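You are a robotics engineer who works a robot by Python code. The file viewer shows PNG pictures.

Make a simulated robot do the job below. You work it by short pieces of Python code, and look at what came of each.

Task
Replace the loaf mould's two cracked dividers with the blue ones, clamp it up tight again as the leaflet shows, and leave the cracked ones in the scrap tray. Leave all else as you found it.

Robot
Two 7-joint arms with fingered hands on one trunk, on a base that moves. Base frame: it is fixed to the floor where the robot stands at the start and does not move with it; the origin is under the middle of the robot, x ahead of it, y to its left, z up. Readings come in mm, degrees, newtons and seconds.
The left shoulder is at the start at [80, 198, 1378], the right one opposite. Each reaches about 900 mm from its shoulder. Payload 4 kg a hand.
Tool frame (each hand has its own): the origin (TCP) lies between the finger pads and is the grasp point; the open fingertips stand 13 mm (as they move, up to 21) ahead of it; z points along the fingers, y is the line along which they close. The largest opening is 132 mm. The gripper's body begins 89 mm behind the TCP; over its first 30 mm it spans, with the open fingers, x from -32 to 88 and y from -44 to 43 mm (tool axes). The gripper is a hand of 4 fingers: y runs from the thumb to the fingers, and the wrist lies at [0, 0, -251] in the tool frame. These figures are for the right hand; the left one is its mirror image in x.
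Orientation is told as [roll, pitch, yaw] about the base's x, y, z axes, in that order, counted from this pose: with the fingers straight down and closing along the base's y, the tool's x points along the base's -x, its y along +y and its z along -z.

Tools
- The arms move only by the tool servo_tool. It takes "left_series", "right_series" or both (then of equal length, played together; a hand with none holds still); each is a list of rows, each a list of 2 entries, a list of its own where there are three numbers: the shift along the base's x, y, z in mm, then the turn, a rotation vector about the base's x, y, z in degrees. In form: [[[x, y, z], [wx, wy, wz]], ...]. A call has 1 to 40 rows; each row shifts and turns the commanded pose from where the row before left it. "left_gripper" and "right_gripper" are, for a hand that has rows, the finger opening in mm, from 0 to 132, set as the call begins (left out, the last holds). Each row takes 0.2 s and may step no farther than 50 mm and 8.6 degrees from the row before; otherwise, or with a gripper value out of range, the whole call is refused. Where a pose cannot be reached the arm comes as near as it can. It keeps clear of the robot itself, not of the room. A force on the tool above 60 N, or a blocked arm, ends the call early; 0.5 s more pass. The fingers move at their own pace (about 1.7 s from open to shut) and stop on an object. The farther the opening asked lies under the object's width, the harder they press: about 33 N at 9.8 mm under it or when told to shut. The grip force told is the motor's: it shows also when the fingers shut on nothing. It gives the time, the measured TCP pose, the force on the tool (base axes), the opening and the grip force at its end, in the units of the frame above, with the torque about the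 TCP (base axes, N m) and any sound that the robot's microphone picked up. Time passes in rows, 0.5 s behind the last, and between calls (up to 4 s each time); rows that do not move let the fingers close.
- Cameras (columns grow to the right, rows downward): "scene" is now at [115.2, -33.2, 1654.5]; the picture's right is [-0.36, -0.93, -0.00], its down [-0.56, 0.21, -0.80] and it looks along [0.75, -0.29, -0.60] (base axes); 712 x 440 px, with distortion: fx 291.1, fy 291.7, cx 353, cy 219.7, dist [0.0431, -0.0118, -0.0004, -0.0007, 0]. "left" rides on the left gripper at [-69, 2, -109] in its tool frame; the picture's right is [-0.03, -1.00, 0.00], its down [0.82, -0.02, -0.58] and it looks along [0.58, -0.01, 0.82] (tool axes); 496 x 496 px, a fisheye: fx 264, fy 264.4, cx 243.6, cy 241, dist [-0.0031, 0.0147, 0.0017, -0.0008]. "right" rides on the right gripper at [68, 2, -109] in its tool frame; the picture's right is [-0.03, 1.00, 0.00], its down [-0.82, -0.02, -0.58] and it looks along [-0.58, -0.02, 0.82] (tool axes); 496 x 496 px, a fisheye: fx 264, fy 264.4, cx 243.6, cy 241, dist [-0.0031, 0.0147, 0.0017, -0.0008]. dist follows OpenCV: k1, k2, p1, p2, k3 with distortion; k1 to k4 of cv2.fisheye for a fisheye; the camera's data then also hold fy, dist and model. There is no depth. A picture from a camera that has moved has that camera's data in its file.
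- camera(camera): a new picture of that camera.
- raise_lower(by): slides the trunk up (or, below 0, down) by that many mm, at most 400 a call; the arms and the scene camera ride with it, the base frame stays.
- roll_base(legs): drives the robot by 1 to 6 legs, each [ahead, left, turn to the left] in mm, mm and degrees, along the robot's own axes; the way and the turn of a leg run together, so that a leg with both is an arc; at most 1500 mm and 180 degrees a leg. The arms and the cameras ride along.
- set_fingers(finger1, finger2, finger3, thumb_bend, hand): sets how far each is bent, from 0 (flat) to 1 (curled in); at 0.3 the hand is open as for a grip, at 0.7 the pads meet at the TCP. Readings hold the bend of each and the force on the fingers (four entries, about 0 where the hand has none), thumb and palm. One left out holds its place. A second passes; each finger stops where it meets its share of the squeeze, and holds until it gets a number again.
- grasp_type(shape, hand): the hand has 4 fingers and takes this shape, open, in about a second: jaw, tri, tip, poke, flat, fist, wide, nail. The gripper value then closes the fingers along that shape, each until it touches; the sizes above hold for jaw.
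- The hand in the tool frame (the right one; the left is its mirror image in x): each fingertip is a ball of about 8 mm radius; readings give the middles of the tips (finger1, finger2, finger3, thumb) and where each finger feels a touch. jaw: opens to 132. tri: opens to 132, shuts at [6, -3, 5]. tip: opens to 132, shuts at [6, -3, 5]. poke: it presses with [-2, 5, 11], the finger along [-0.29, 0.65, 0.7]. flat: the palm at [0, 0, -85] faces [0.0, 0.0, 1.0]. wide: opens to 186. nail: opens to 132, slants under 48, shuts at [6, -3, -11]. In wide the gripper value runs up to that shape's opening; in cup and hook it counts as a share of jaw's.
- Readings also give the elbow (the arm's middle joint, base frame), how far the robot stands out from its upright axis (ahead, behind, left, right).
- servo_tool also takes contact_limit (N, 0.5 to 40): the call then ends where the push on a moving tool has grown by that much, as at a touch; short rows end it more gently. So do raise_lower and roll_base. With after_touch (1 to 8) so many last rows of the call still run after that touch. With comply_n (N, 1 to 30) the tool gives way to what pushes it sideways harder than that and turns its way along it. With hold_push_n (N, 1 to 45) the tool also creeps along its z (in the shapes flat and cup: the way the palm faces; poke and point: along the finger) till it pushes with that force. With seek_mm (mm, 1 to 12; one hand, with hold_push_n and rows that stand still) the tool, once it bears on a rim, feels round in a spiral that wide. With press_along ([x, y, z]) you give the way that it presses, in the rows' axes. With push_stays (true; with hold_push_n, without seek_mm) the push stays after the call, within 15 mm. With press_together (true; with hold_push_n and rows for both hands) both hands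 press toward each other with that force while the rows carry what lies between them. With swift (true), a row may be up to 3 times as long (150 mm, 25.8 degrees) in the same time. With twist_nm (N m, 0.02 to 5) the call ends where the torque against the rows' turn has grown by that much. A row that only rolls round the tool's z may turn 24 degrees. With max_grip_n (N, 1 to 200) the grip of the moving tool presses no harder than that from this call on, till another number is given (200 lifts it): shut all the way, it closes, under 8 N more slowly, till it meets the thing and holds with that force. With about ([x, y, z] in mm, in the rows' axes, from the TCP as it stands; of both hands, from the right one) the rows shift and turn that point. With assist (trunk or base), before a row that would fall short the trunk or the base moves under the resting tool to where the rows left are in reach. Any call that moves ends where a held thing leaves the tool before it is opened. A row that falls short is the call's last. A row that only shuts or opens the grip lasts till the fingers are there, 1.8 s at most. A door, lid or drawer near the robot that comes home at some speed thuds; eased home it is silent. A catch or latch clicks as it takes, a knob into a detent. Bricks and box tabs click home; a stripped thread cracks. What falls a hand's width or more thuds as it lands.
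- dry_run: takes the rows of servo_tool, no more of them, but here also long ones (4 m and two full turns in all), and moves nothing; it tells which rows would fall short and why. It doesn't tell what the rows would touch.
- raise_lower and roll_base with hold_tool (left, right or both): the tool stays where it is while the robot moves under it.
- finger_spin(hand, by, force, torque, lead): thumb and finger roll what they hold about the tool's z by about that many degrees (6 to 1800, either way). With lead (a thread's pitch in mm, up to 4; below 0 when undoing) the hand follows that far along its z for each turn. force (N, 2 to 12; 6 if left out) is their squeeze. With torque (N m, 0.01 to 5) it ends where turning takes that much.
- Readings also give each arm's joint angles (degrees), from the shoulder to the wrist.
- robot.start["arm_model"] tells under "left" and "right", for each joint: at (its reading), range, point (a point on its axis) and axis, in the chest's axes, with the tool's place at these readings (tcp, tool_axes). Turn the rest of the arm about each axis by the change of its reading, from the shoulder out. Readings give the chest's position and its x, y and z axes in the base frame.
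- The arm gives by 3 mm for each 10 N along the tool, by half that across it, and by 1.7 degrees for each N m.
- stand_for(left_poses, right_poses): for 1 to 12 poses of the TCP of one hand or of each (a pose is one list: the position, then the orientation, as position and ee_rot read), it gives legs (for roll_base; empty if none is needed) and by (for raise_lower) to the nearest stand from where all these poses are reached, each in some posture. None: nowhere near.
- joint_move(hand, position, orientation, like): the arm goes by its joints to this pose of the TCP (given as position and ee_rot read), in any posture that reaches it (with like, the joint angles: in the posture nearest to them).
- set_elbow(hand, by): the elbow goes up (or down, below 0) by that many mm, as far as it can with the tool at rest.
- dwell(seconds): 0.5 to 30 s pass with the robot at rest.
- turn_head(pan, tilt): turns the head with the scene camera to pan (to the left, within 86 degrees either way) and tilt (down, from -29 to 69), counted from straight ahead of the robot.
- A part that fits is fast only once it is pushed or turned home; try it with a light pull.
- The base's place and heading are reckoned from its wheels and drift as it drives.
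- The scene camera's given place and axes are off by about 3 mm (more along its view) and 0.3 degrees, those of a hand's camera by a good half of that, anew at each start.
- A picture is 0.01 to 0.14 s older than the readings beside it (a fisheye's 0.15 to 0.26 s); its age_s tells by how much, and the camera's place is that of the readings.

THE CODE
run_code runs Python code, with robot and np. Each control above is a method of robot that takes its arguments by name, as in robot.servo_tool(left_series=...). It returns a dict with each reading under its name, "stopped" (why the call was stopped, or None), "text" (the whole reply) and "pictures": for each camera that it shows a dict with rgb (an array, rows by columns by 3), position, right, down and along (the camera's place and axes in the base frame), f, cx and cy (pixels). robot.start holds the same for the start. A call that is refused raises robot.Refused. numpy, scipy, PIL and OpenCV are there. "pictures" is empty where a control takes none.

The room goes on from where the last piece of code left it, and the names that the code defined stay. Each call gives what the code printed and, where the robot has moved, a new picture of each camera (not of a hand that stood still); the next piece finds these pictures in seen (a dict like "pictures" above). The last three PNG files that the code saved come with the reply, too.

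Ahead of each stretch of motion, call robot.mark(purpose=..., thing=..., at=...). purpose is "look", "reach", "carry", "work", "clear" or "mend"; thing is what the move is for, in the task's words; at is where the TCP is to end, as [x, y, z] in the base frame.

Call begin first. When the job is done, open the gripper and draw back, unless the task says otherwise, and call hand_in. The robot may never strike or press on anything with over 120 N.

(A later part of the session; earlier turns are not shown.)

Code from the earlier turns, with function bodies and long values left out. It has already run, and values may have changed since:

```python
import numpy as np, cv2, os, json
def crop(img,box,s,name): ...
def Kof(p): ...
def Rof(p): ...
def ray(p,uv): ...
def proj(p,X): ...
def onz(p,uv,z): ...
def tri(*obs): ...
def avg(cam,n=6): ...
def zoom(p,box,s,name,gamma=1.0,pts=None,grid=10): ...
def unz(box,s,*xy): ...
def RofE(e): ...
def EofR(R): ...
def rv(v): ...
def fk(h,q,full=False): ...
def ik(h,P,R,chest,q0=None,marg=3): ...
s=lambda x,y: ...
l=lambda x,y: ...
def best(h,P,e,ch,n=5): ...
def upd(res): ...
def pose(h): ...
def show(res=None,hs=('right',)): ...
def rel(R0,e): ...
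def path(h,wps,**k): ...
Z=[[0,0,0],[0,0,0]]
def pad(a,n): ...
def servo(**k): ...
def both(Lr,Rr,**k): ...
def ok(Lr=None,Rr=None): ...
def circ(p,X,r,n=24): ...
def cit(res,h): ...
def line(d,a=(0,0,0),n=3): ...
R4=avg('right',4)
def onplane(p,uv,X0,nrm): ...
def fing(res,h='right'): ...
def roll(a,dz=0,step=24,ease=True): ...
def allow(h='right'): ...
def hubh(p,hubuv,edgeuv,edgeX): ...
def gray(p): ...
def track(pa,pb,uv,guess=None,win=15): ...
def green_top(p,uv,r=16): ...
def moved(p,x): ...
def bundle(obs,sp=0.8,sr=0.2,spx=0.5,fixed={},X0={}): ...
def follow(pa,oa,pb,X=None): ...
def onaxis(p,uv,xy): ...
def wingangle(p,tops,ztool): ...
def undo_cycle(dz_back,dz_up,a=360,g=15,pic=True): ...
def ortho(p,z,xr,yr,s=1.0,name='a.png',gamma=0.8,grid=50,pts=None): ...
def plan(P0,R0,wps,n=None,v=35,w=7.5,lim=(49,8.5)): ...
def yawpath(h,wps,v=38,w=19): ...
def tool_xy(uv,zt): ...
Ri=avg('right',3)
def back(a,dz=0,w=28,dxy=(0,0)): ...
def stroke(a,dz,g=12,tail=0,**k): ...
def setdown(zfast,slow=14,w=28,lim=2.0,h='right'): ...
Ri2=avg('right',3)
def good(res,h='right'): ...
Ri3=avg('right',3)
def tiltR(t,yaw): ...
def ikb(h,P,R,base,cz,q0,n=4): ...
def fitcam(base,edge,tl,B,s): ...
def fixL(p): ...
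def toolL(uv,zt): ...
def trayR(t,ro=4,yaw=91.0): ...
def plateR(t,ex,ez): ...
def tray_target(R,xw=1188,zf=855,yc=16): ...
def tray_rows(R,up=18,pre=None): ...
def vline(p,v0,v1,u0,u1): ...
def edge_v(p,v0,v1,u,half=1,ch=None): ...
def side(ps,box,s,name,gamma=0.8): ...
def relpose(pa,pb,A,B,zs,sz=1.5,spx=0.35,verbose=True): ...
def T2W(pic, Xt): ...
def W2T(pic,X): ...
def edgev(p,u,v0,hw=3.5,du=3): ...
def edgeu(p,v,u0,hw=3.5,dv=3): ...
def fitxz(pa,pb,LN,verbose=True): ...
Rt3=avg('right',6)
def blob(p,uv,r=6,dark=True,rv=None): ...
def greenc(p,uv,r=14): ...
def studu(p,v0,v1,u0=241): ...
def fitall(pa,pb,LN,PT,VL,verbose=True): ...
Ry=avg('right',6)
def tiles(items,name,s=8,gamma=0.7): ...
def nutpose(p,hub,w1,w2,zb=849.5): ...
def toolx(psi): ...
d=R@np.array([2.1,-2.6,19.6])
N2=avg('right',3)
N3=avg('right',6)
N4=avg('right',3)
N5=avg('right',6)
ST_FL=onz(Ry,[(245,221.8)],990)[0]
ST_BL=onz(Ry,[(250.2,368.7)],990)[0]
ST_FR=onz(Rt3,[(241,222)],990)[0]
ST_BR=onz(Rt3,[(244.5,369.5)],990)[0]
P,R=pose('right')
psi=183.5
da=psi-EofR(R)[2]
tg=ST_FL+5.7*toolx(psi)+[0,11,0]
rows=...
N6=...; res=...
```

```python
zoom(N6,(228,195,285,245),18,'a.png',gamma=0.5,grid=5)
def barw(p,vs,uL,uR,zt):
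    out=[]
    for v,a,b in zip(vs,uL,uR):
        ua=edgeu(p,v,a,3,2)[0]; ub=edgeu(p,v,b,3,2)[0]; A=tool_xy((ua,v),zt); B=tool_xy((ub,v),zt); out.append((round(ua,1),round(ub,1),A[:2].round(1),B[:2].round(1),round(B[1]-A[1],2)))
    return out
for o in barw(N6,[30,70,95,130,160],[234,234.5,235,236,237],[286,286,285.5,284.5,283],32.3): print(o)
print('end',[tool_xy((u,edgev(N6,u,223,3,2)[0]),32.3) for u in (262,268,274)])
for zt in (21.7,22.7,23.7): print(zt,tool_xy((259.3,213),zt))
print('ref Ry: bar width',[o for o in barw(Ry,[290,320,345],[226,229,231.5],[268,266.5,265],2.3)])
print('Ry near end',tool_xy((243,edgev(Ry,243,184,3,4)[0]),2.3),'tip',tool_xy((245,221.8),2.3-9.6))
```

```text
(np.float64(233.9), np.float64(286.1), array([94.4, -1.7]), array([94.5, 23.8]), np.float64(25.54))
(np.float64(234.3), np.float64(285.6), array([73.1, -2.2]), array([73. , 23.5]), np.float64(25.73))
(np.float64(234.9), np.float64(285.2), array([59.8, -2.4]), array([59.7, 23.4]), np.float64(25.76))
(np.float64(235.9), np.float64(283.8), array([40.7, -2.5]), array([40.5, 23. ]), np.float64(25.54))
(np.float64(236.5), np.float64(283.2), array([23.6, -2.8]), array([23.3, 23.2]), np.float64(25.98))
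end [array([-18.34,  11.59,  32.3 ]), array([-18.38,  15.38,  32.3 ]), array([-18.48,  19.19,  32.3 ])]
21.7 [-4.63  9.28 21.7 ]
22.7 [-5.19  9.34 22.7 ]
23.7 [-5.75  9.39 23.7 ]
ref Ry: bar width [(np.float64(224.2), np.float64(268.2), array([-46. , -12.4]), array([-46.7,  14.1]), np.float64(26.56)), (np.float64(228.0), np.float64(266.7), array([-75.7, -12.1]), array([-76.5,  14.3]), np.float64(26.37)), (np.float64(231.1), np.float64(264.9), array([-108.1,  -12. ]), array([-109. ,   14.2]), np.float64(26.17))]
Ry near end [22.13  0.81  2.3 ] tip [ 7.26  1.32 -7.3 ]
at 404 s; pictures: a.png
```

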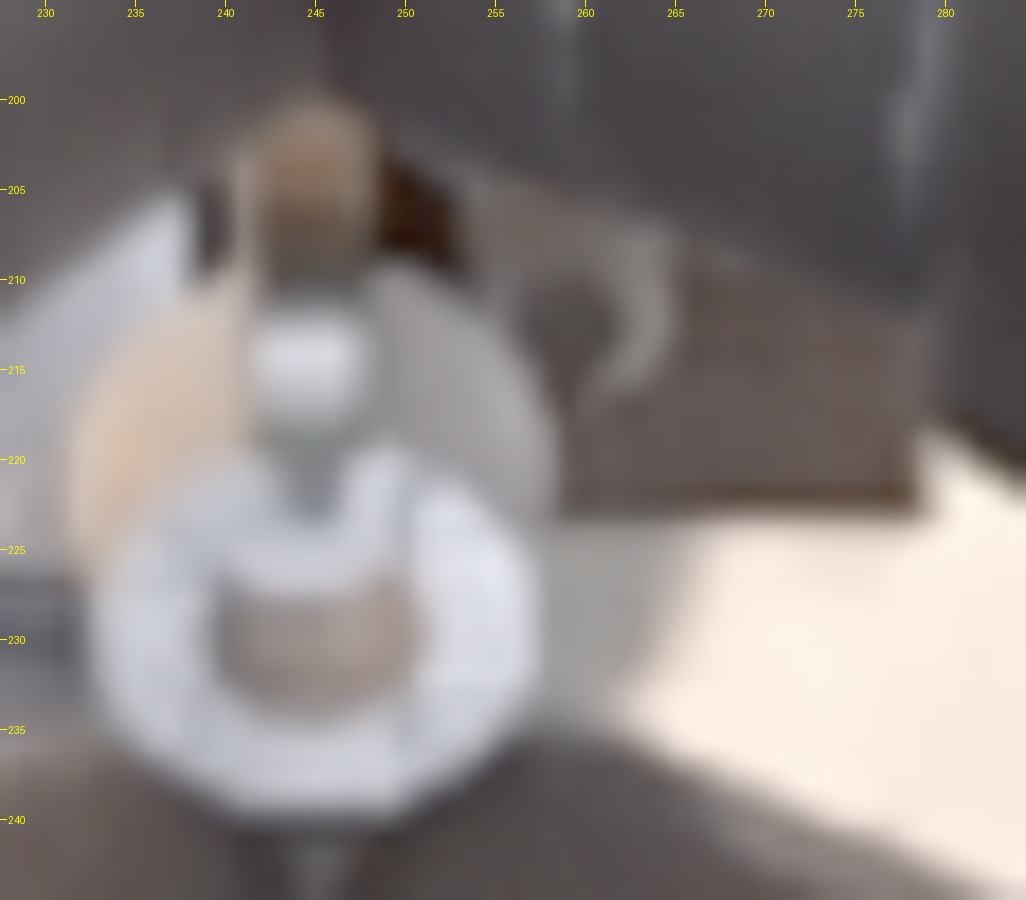

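```python
print('hub top',tool_xy((245,229.6),7),'bottom near edge',tool_xy((245,208.7),16.3),'L',tool_xy((231.4,221),16.3),'R',tool_xy((258.6,221),16.3), 'top L/R',tool_xy((232.7,229.6),7),tool_xy((257.3,229.6),7))
print('N5 bottom near edge',tool_xy((244.5,209),16.3),'top',tool_xy((244.3,229.2),7))
stud=tool_xy((259,212.5),23); print(stud)
P,R=pose('right')
d=R@np.array([stud[0]+6.0,stud[1]-1.05,4.0]); print(d)
res=servo(right_series=line(d,(0,0,0),3)+[Z,Z],contact_limit=1.5); show()
N7=avg('right',6)
for o in barw(N7,[30,70,95,130,160],[218.5,219,219.5,221,223],[272,272,271.5,270.5,270],28.3): print(o)
print('end',[tool_xy((u,edgev(N7,u,226,3,1)[0]),28.3) for u in (261,263)])
tiles([(N6,(205,150,295,260)),(N7,(205,150,295,260))],'b.png',9,0.6)
```

```text
hub top [-6.14  1.07  7.  ] bottom near edge [ 1.24  1.29 16.3 ] L [-6.27 -6.42 16.3 ] R [-6.66  8.63 16.3 ] top L/R [-5.96 -5.36  7.  ] [-6.3   7.51  7.  ]
N5 bottom near edge [ 1.06  1.01 16.3 ] top [-5.88  0.71  7.  ]
[-5.03  9.18 23.  ]
[ 1.51 -8.02 -4.05]
t=404.9 right P [ 724.  -394.1 1010.5] E [  -0.2   -0.2 -176.1] F [0.0, 0.4, -0.1] M [0.0, -0.01, 0.01] w 0.2 g 14.7 q [  -4.  -34.   82.   59.  129.  137. -141.] 
(np.float64(216.9), np.float64(270.5), array([94.1, -9.7]), array([93.5, 15.7]), np.float64(25.38))
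(np.float64(217.9), np.float64(270.4), array([ 73.4, -10.1]), array([72.7, 15.4]), np.float64(25.46))
(np.float64(218.5), np.float64(270.5), array([ 60.4, -10.4]), array([59.8, 15.4]), np.float64(25.75))
(np.float64(220.0), np.float64(269.6), array([ 41.9, -10.6]), array([41.2, 15. ]), np.float64(25.57))
(np.float64(221.7), np.float64(269.9), array([ 25.2, -10.6]), array([24.6, 15.3]), np.float64(25.95))
end [array([-19.86,  10.76,  28.3 ]), array([-19.8,  12. ,  28.3])]
at 405 s; pictures: scene, right, b.png
```

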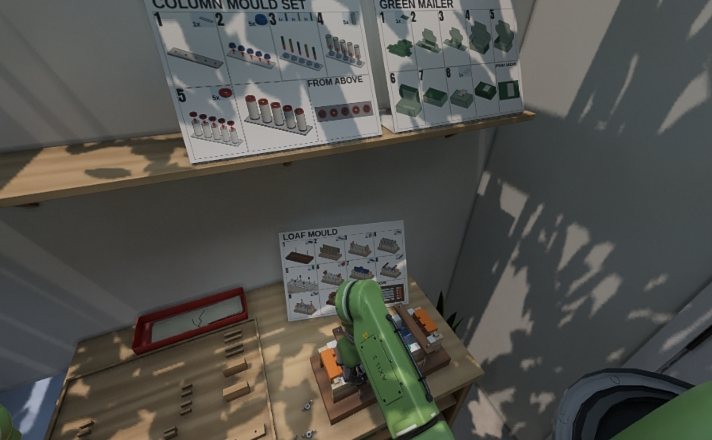

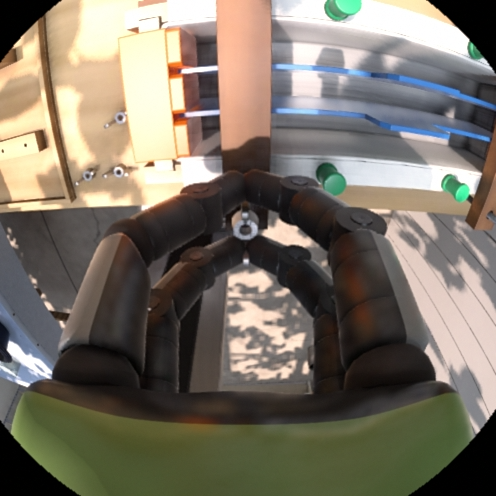

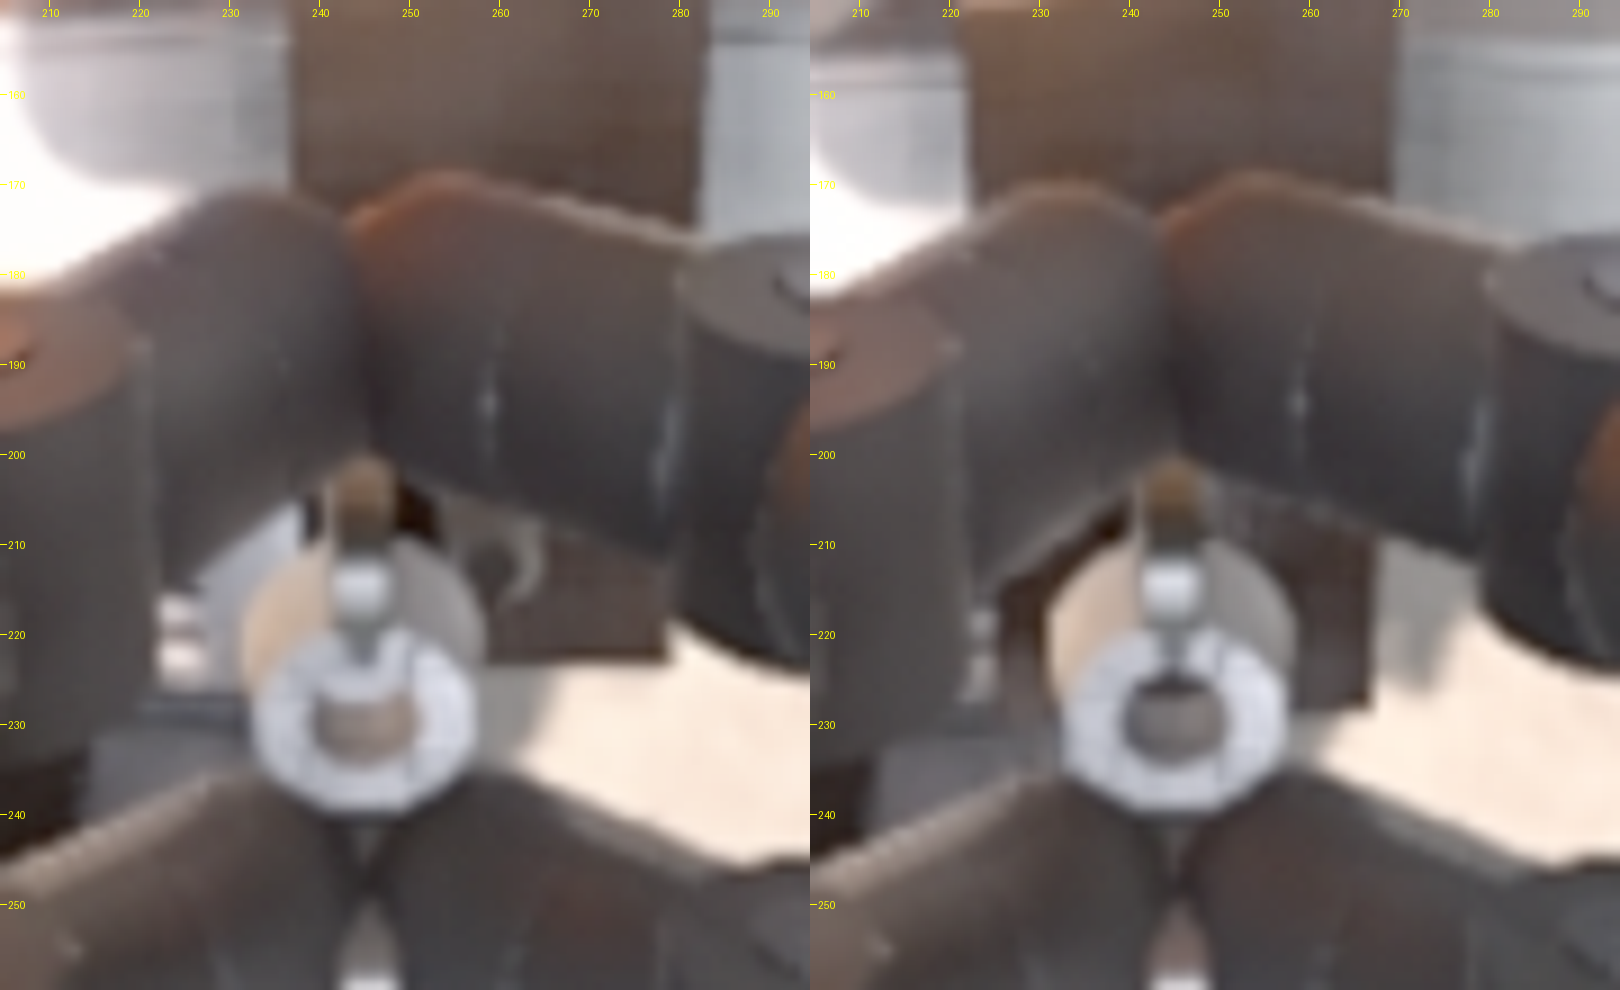

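```python
rows=[[[0,0,-1.0],[0,0,0]]]*13
res=servo(right_series=rows,contact_limit=1.5); show(); fing(res)
N8=avg('right',6)
tiles([(N7,(205,150,295,280)),(N8,(205,150,295,280))],'b.png',9,0.6)
```

```text
t=407.5 right P [ 723.2 -395.3 1000.5] E [  -0.2   -0.2 -176.3] F [-1.8, 1.1, -1.4] M [-0.02, -0.04, -0.02] w 0.2 g 15.2 q [  -4.  -34.   81.   60.  130.  135. -140.] STOP:stopped in row 11 (right hand): the force on the tool changed by as much as was asked; the commanded pose now lies on the row's line, as far along as the tool got
 tips [[17.9, 6.1, 3.5], [-19.1, 7.7, 5.0], [-18.6, -5.9, 5.2], [18.0, -4.0, 4.3]] ff [0.0, 13.7, 14.3, 0.0, 0.0, 0.1] touch [None, [-16.5, 3.0, 5.0], [-17.9, -0.9, 4.5], None]
at 408 s; pictures: scene, right, b.png
```

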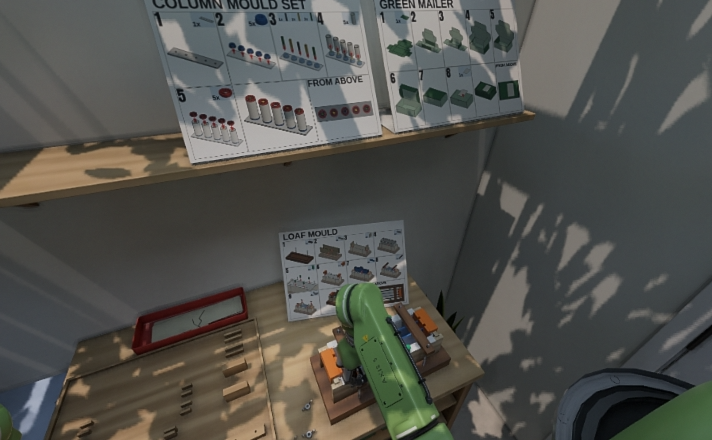

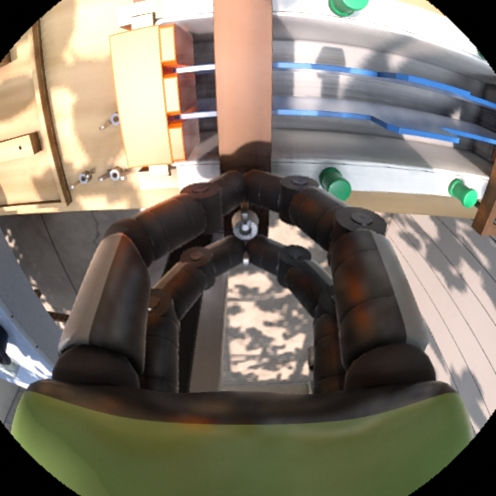

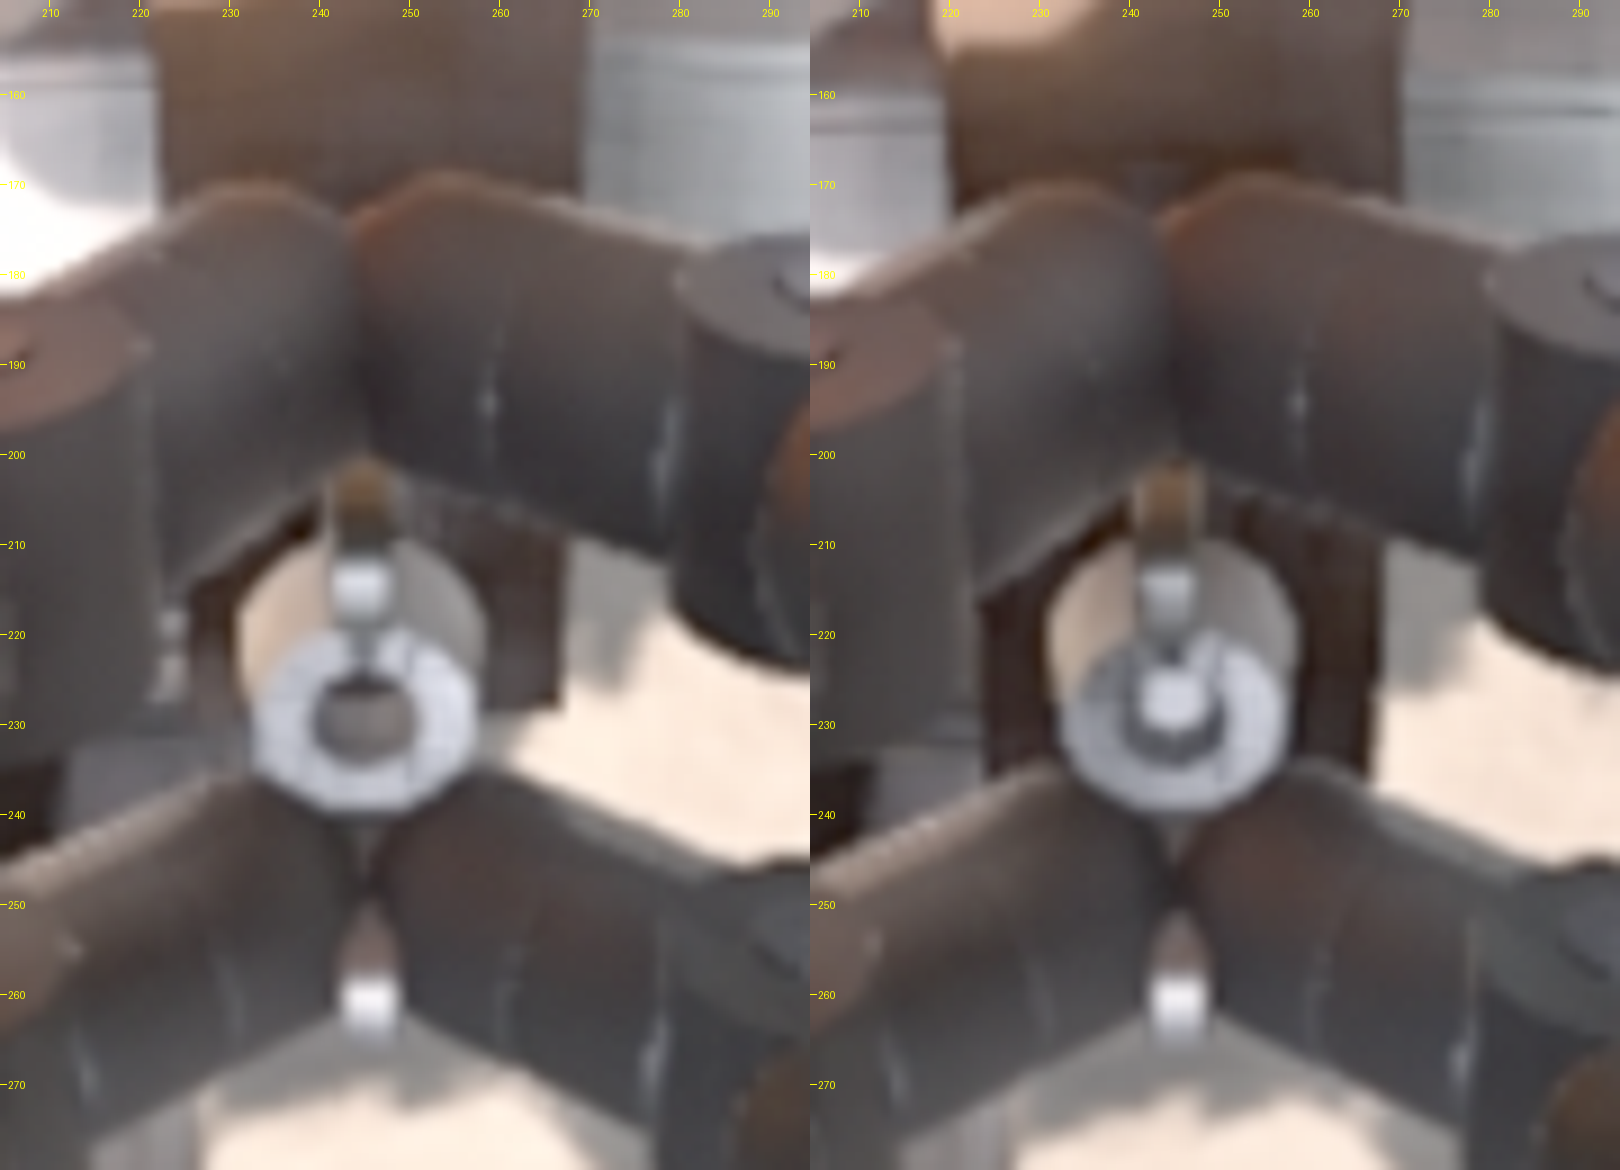

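```python
P,R=pose('right'); print(allow())
ab=(R@np.array([-6.2,1.05,0])).tolist()
rows=roll(-326,dz=0)
print(robot.dry_run(right_series=rows,about=ab)['text'][:200] if False else ok(Rr=rows))
robot.mark(purpose='work',thing='wing nut',at=[717,-396,999])
try:
    res=servo(right_series=rows,about=ab,hold_push_n=1.5,twist_nm=0.2)
except robot.Refused as e:
    print('refused',e); res=None
if res:
    show(); fing(res); print(allow())
    N9=avg('right',6)
    tiles([(N8,(205,170,295,280)),(N9,(205,170,295,280))],'b.png',9,0.6)
```

```text
[330.0, -30.0]
True
refused row 1 steps farther than a row can; nothing moved
at 408 s; pictures: scene
```

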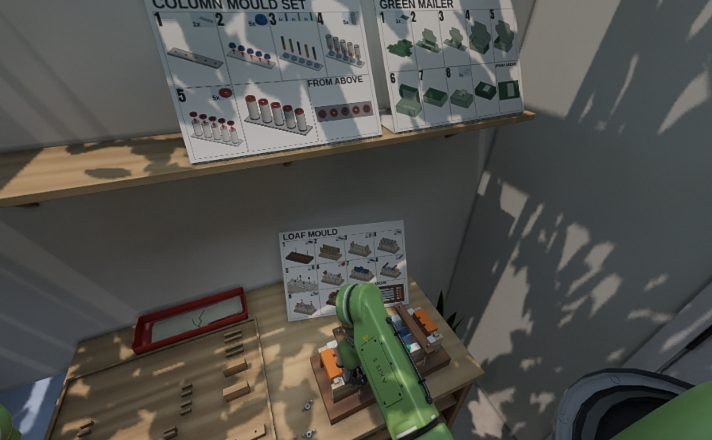

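```python
rows=roll(-148,dz=0,step=8.3)
res=servo(right_series=rows,about=ab,hold_push_n=1.5,twist_nm=0.2)
show(); fing(res); print(allow())
N9=avg('right',6)
tiles([(N8,(205,170,295,280)),(N9,(205,170,295,280))],'b.png',9,0.6)
```

```text
t=411.7 right P [ 710.9 -401.3 1000.4] E [ 0.2 -0.1 35.7] F [-3.4, -1.3, 1.6] M [0.0, 0.01, 0.06] w 0.2 g 14.8 q [ -3. -23.  54.  84. 113. 156. -10.] 
 tips [[17.9, 6.1, 3.5], [-19.1, 7.7, 5.0], [-18.6, -5.9, 5.2], [18.0, -4.0, 4.3]] ff [0.0, 15.8, 14.1, 0.0, 0.0, 0.1] touch [None, [-19.2, 3.4, 5.0], [-18.3, -0.9, 5.0], None]
[180.0, -180.0]
at 412 s; pictures: scene, right, b.png
```

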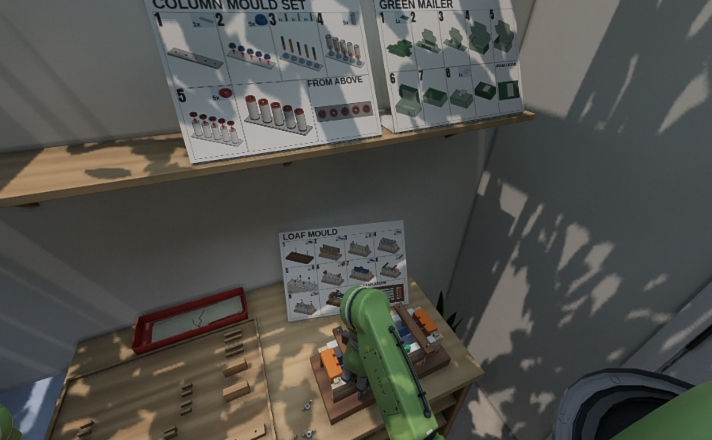

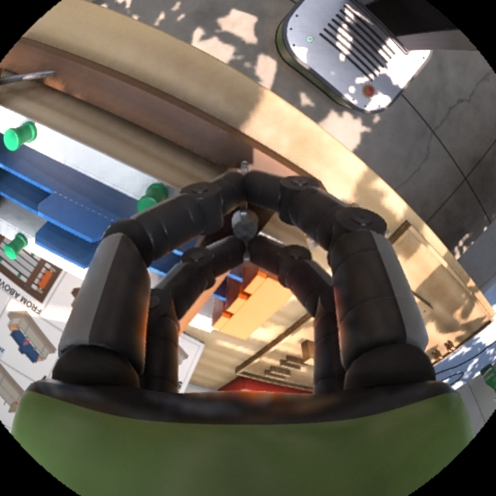

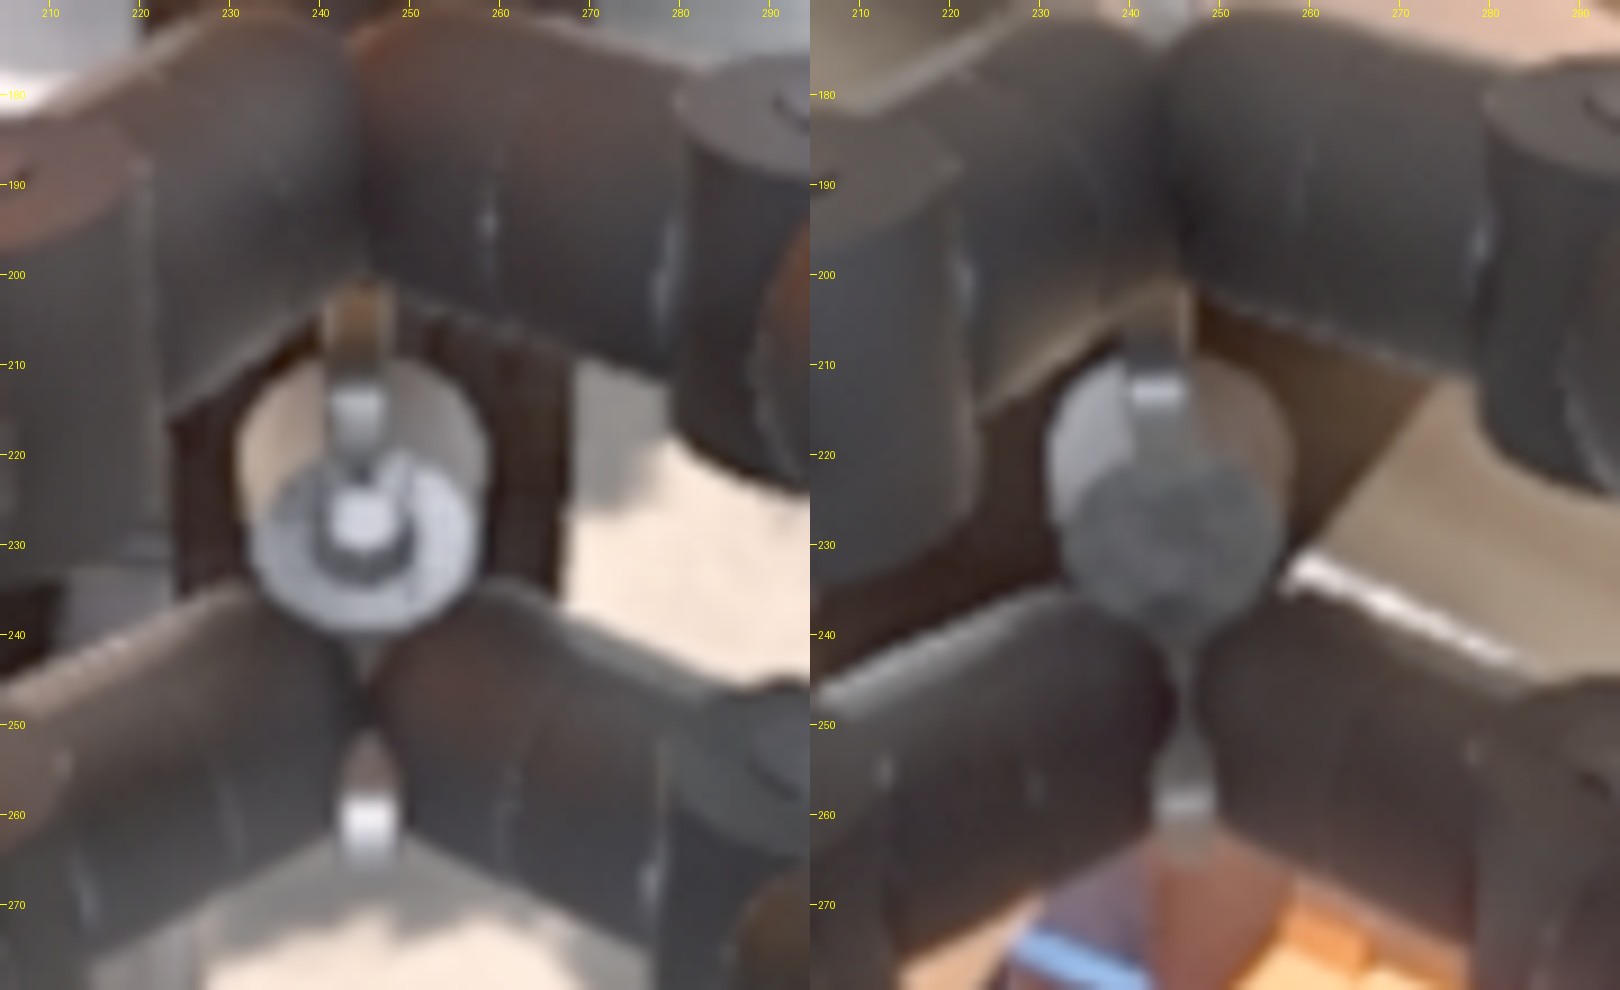

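```python
P,R=pose('right')
d=R@np.array([-6.0,0.8,-2.0])+[-0.4,-0.2,0]
rows=[Z,[(d*0.5).tolist(),[0,0,0]],[(d*0.5).tolist(),[0,0,0]]]+roll(180)
if ok(Rr=rows):
    res=servo(right_series=rows+[Z],right_gripper=28); show(); print(allow())
    N10=avg('right',6)
    tiles([(N8,(205,170,295,280)),(N10,(205,170,295,280))],'b.png',9,0.6)
```

```text
t=415.6 right P [ 716.5 -396.3 1001.5] E [   0.1   -0.4 -144. ] F [0.2, -0.1, -0.1] M [-0.01, -0.01, 0.02] w 27.7 g 0.0 q [  -4.  -38.   87.   56.  132.  132. -170.] 
[360.0, 0.0]
at 416 s; pictures: scene, right, b.png
```

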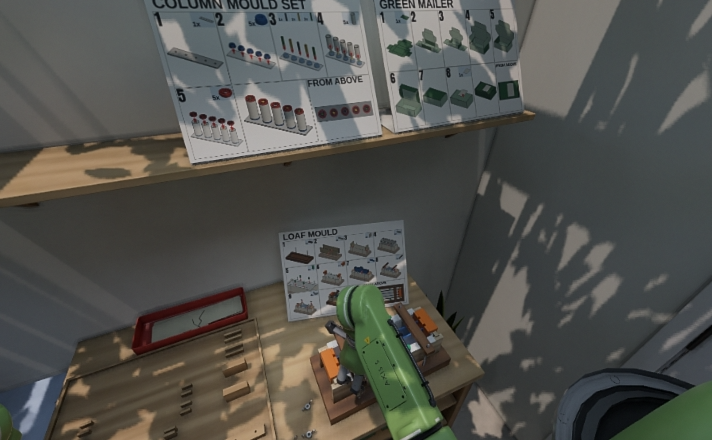

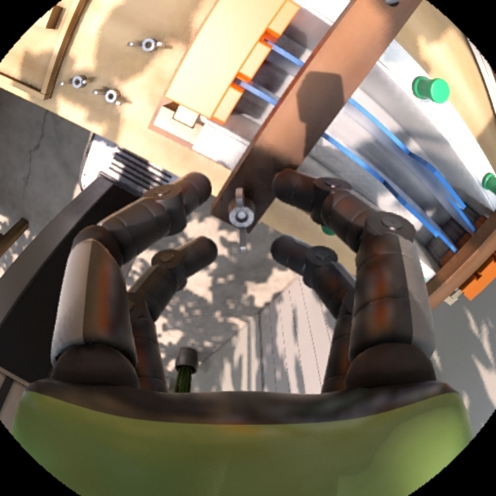

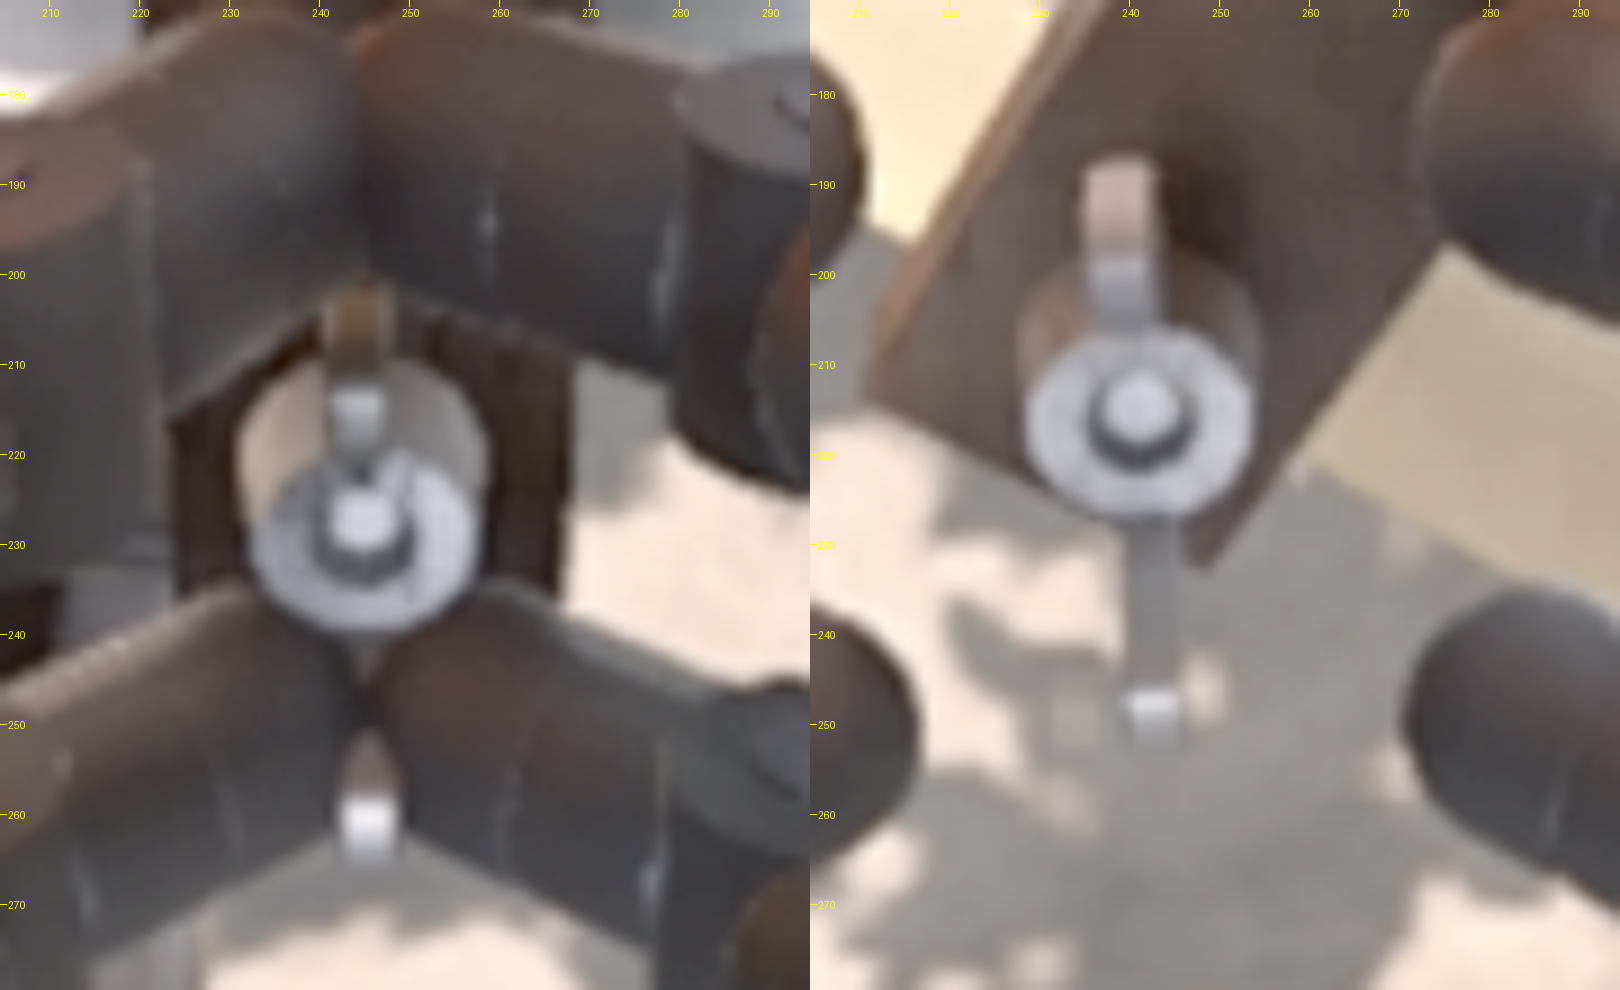

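```python
tiles([(R4,(215,180,275,250)),(Ri,(215,180,275,250)),(Ri2,(215,180,275,250)),(Ri3,(215,180,275,250))],'a.png',8,0.5)
def cw(a=-360,dz=-1.0,g=12,tw=0.2,step=24):
    res=servo(right_series=[Z]*4+roll(a,dz=dz,step=step),right_gripper=0,max_grip_n=g,twist_nm=tw); show(); fing(res); return res
rows=[Z]*4+roll(-360,dz=-1)
if ok(Rr=rows):
    res=cw()
    if good(res):
        res=back(360); 
        N11=avg('right',6)
        tiles([(N10,(205,170,295,280)),(N11,(205,170,295,280))],'b.png',9,0.6)
```

```text
t=420.9 right P [ 714.7 -396.6  998.6] E [  -0.2   -0.3 -144.2] F [-1.0, 1.9, -0.3] M [0.02, 0.07, 0.05] w 0.3 g 11.8 q [ -4. -17.  46.  89. 105. 165. 163.] 
 tips [[17.6, 5.1, 4.4], [-18.4, 6.9, 5.3], [-17.6, -6.2, 4.8], [18.6, -7.4, 5.2]] ff [8.3, 11.5, 11.1, 0.0, 12.1, 0.0] touch [[16.6, 0.3, 4.0], [-15.7, 1.7, 4.8], [-16.2, -0.9, 4.2], [16.5, -3.4, 4.4]]
t=425.8 right P [ 714.8 -396.9  999.1] E [   0.1   -0.2 -144. ] F [-0.6, 0.3, -0.1] M [-0.01, -0.01, 0.02] w 27.9 g 0.0 q [  -4.  -40.   91.   53.  132.  131. -170.]
at 426 s; pictures: scene, a.png, b.png
```

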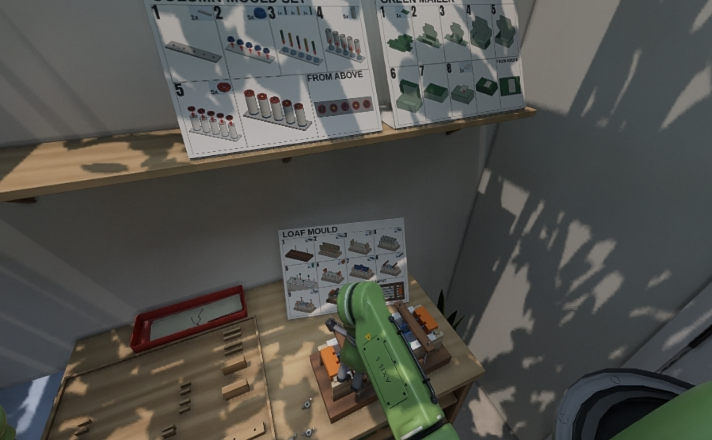

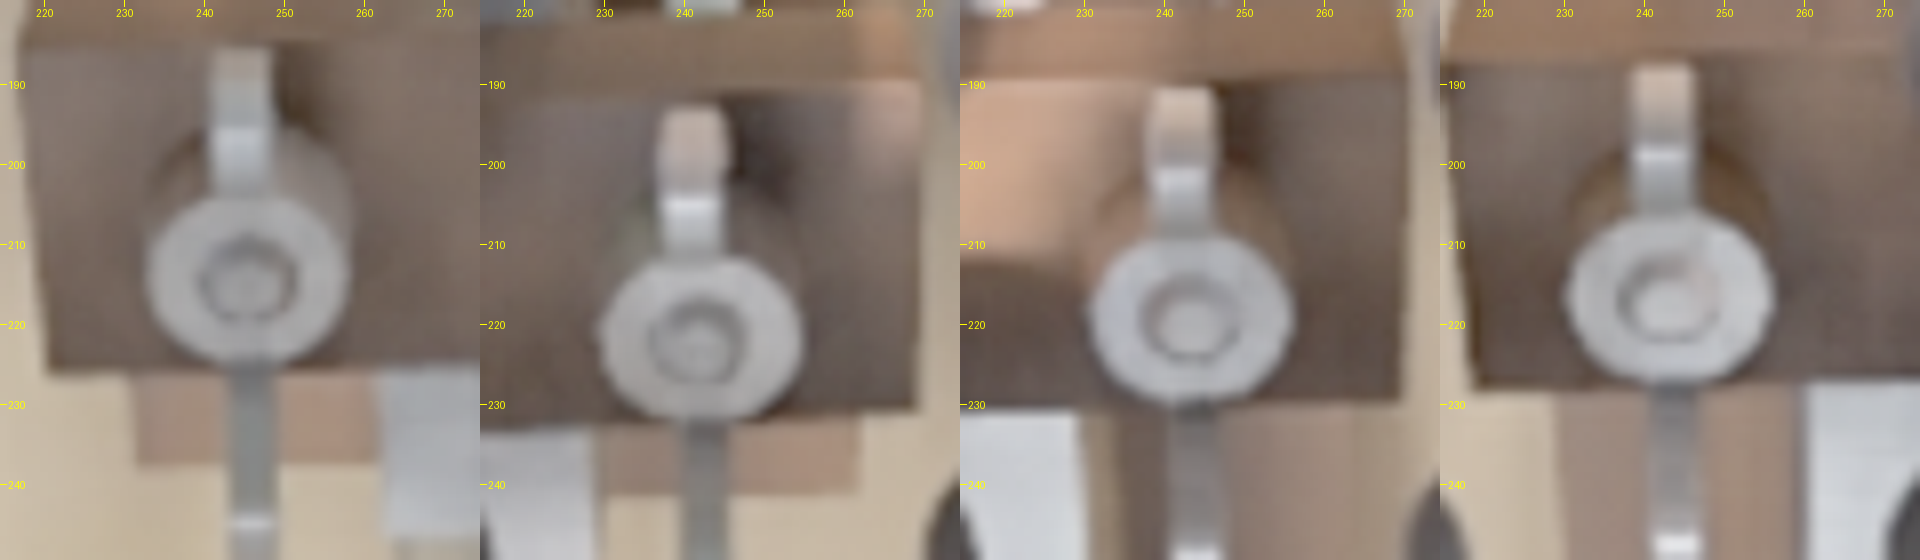

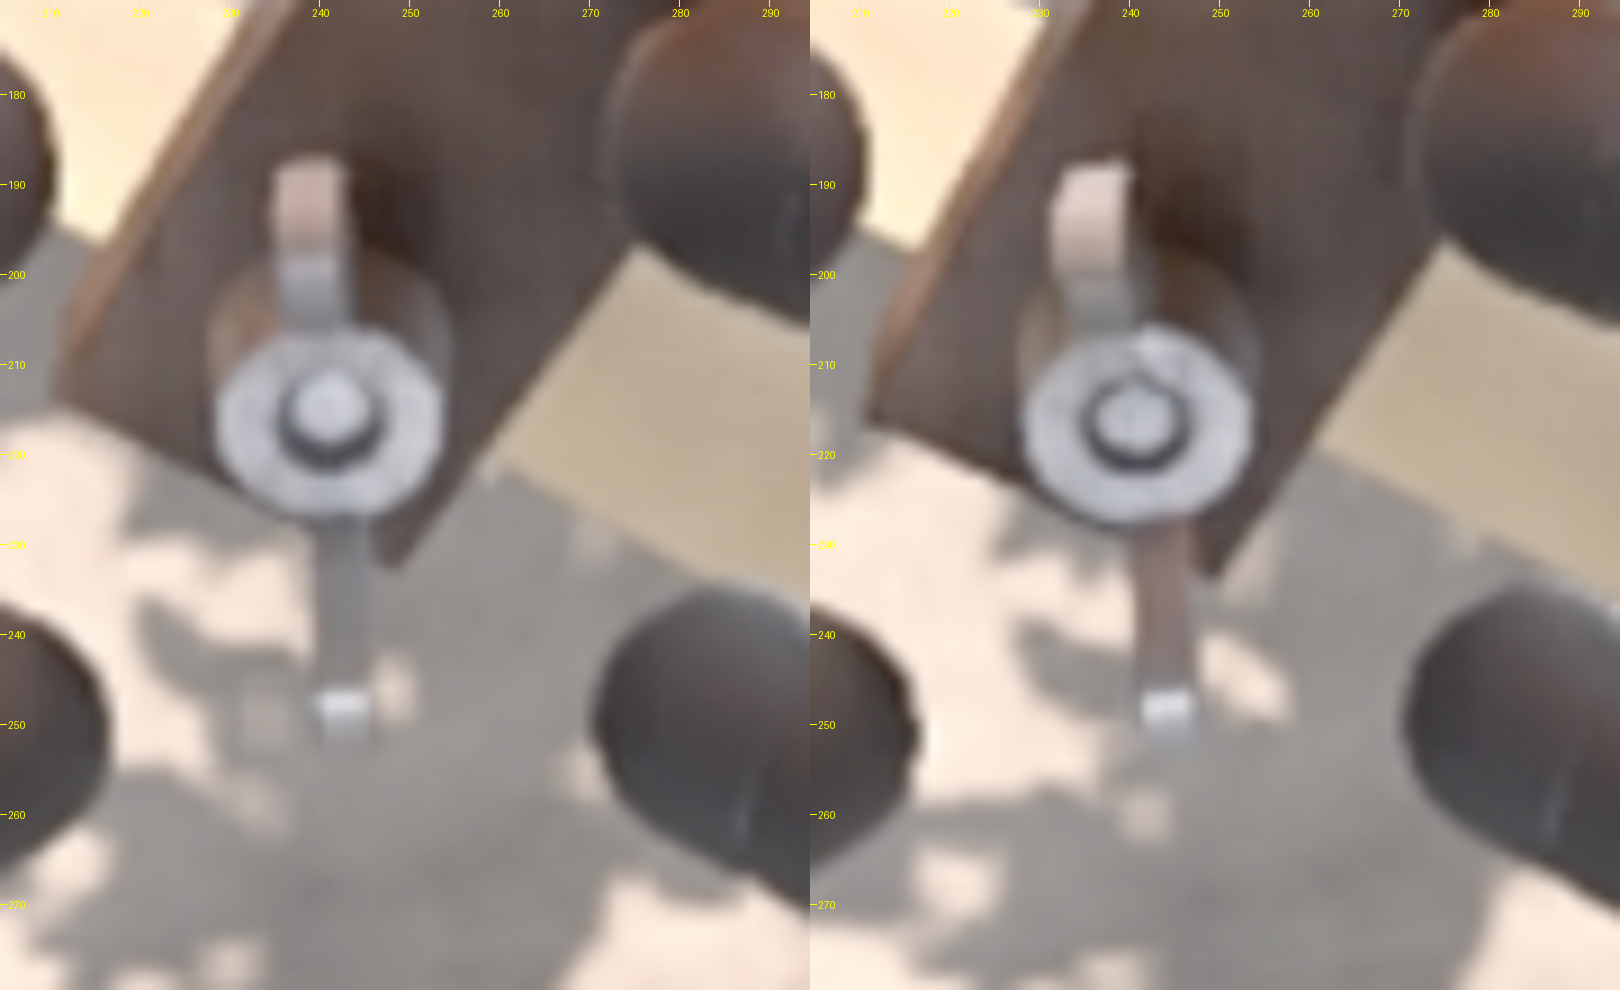

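```python
for i in range(2):
    rows=[Z]*4+roll(-360,dz=-1)
    if not ok(Rr=rows): break
    res=cw()
    if not good(res): break
    if not ok(Rr=roll(360)): break
    res=back(360)
N12=avg('right',6)
tiles([(N11,(205,170,295,280)),(N12,(205,170,295,280))],'b.png',9,0.6)
zoom(N12,(0,0,496,496),2,'a.png',gamma=0.8,grid=50)
```

```text
t=430.8 right P [ 716.6 -397.2  998.1] E [   0.    -0.2 -144.7] F [-0.2, 1.1, 0.3] M [0.0, -0.02, 0.02] w 0.7 g 12.0 q [ -4. -19.  50.  86. 108. 162. 166.] 
 tips [[18.0, 5.4, 3.7], [-18.1, 7.0, 4.9], [-18.8, -5.8, 3.8], [19.5, -8.1, 4.6]] ff [10.2, 11.0, 9.7, 0.1, 13.3, 0.0] touch [[17.3, -0.3, 3.3], [-16.3, 1.6, 4.8], [-15.4, -1.1, 3.5], [17.8, -3.0, 4.7]]
t=435.7 right P [ 715.8 -398.2 1000.4] E [   0.2   -0.3 -144.1] F [0.6, -0.3, 0.1] M [0.01, 0.02, 0.0] w 26.8 g 0.1 q [  -4.  -40.   90.   54.  132.  131. -170.] 
t=440.7 right P [ 717.4 -397.8  996.6] E [   0.1    0.2 -144.4] F [4.0, 1.2, 0.4] M [0.02, -0.02, 0.03] w 0.0 g 12.4 q [ -4. -19.  49.  88. 109. 161. 167.] 
 tips [[18.6, 2.0, 2.1], [-17.2, 9.1, 4.9], [-17.6, -5.3, 3.4], [20.2, -6.3, 3.6]] ff [0.0, 11.7, 8.7, 0.0, 0.1, 0.0] touch [None, [-16.3, 4.2, 3.9], [-16.9, 1.0, 4.8], None]
t=445.7 right P [ 716.3 -396.8  997.5] E [   0.1   -0.2 -143.9] F [-0.9, -0.5, 0.2] M [0.01, 0.03, 0.0] w 29.1 g 0.0 q [  -4.  -40.   90.   54.  132.  132. -170.]
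at 446 s; pictures: scene, b.png, a.png
```

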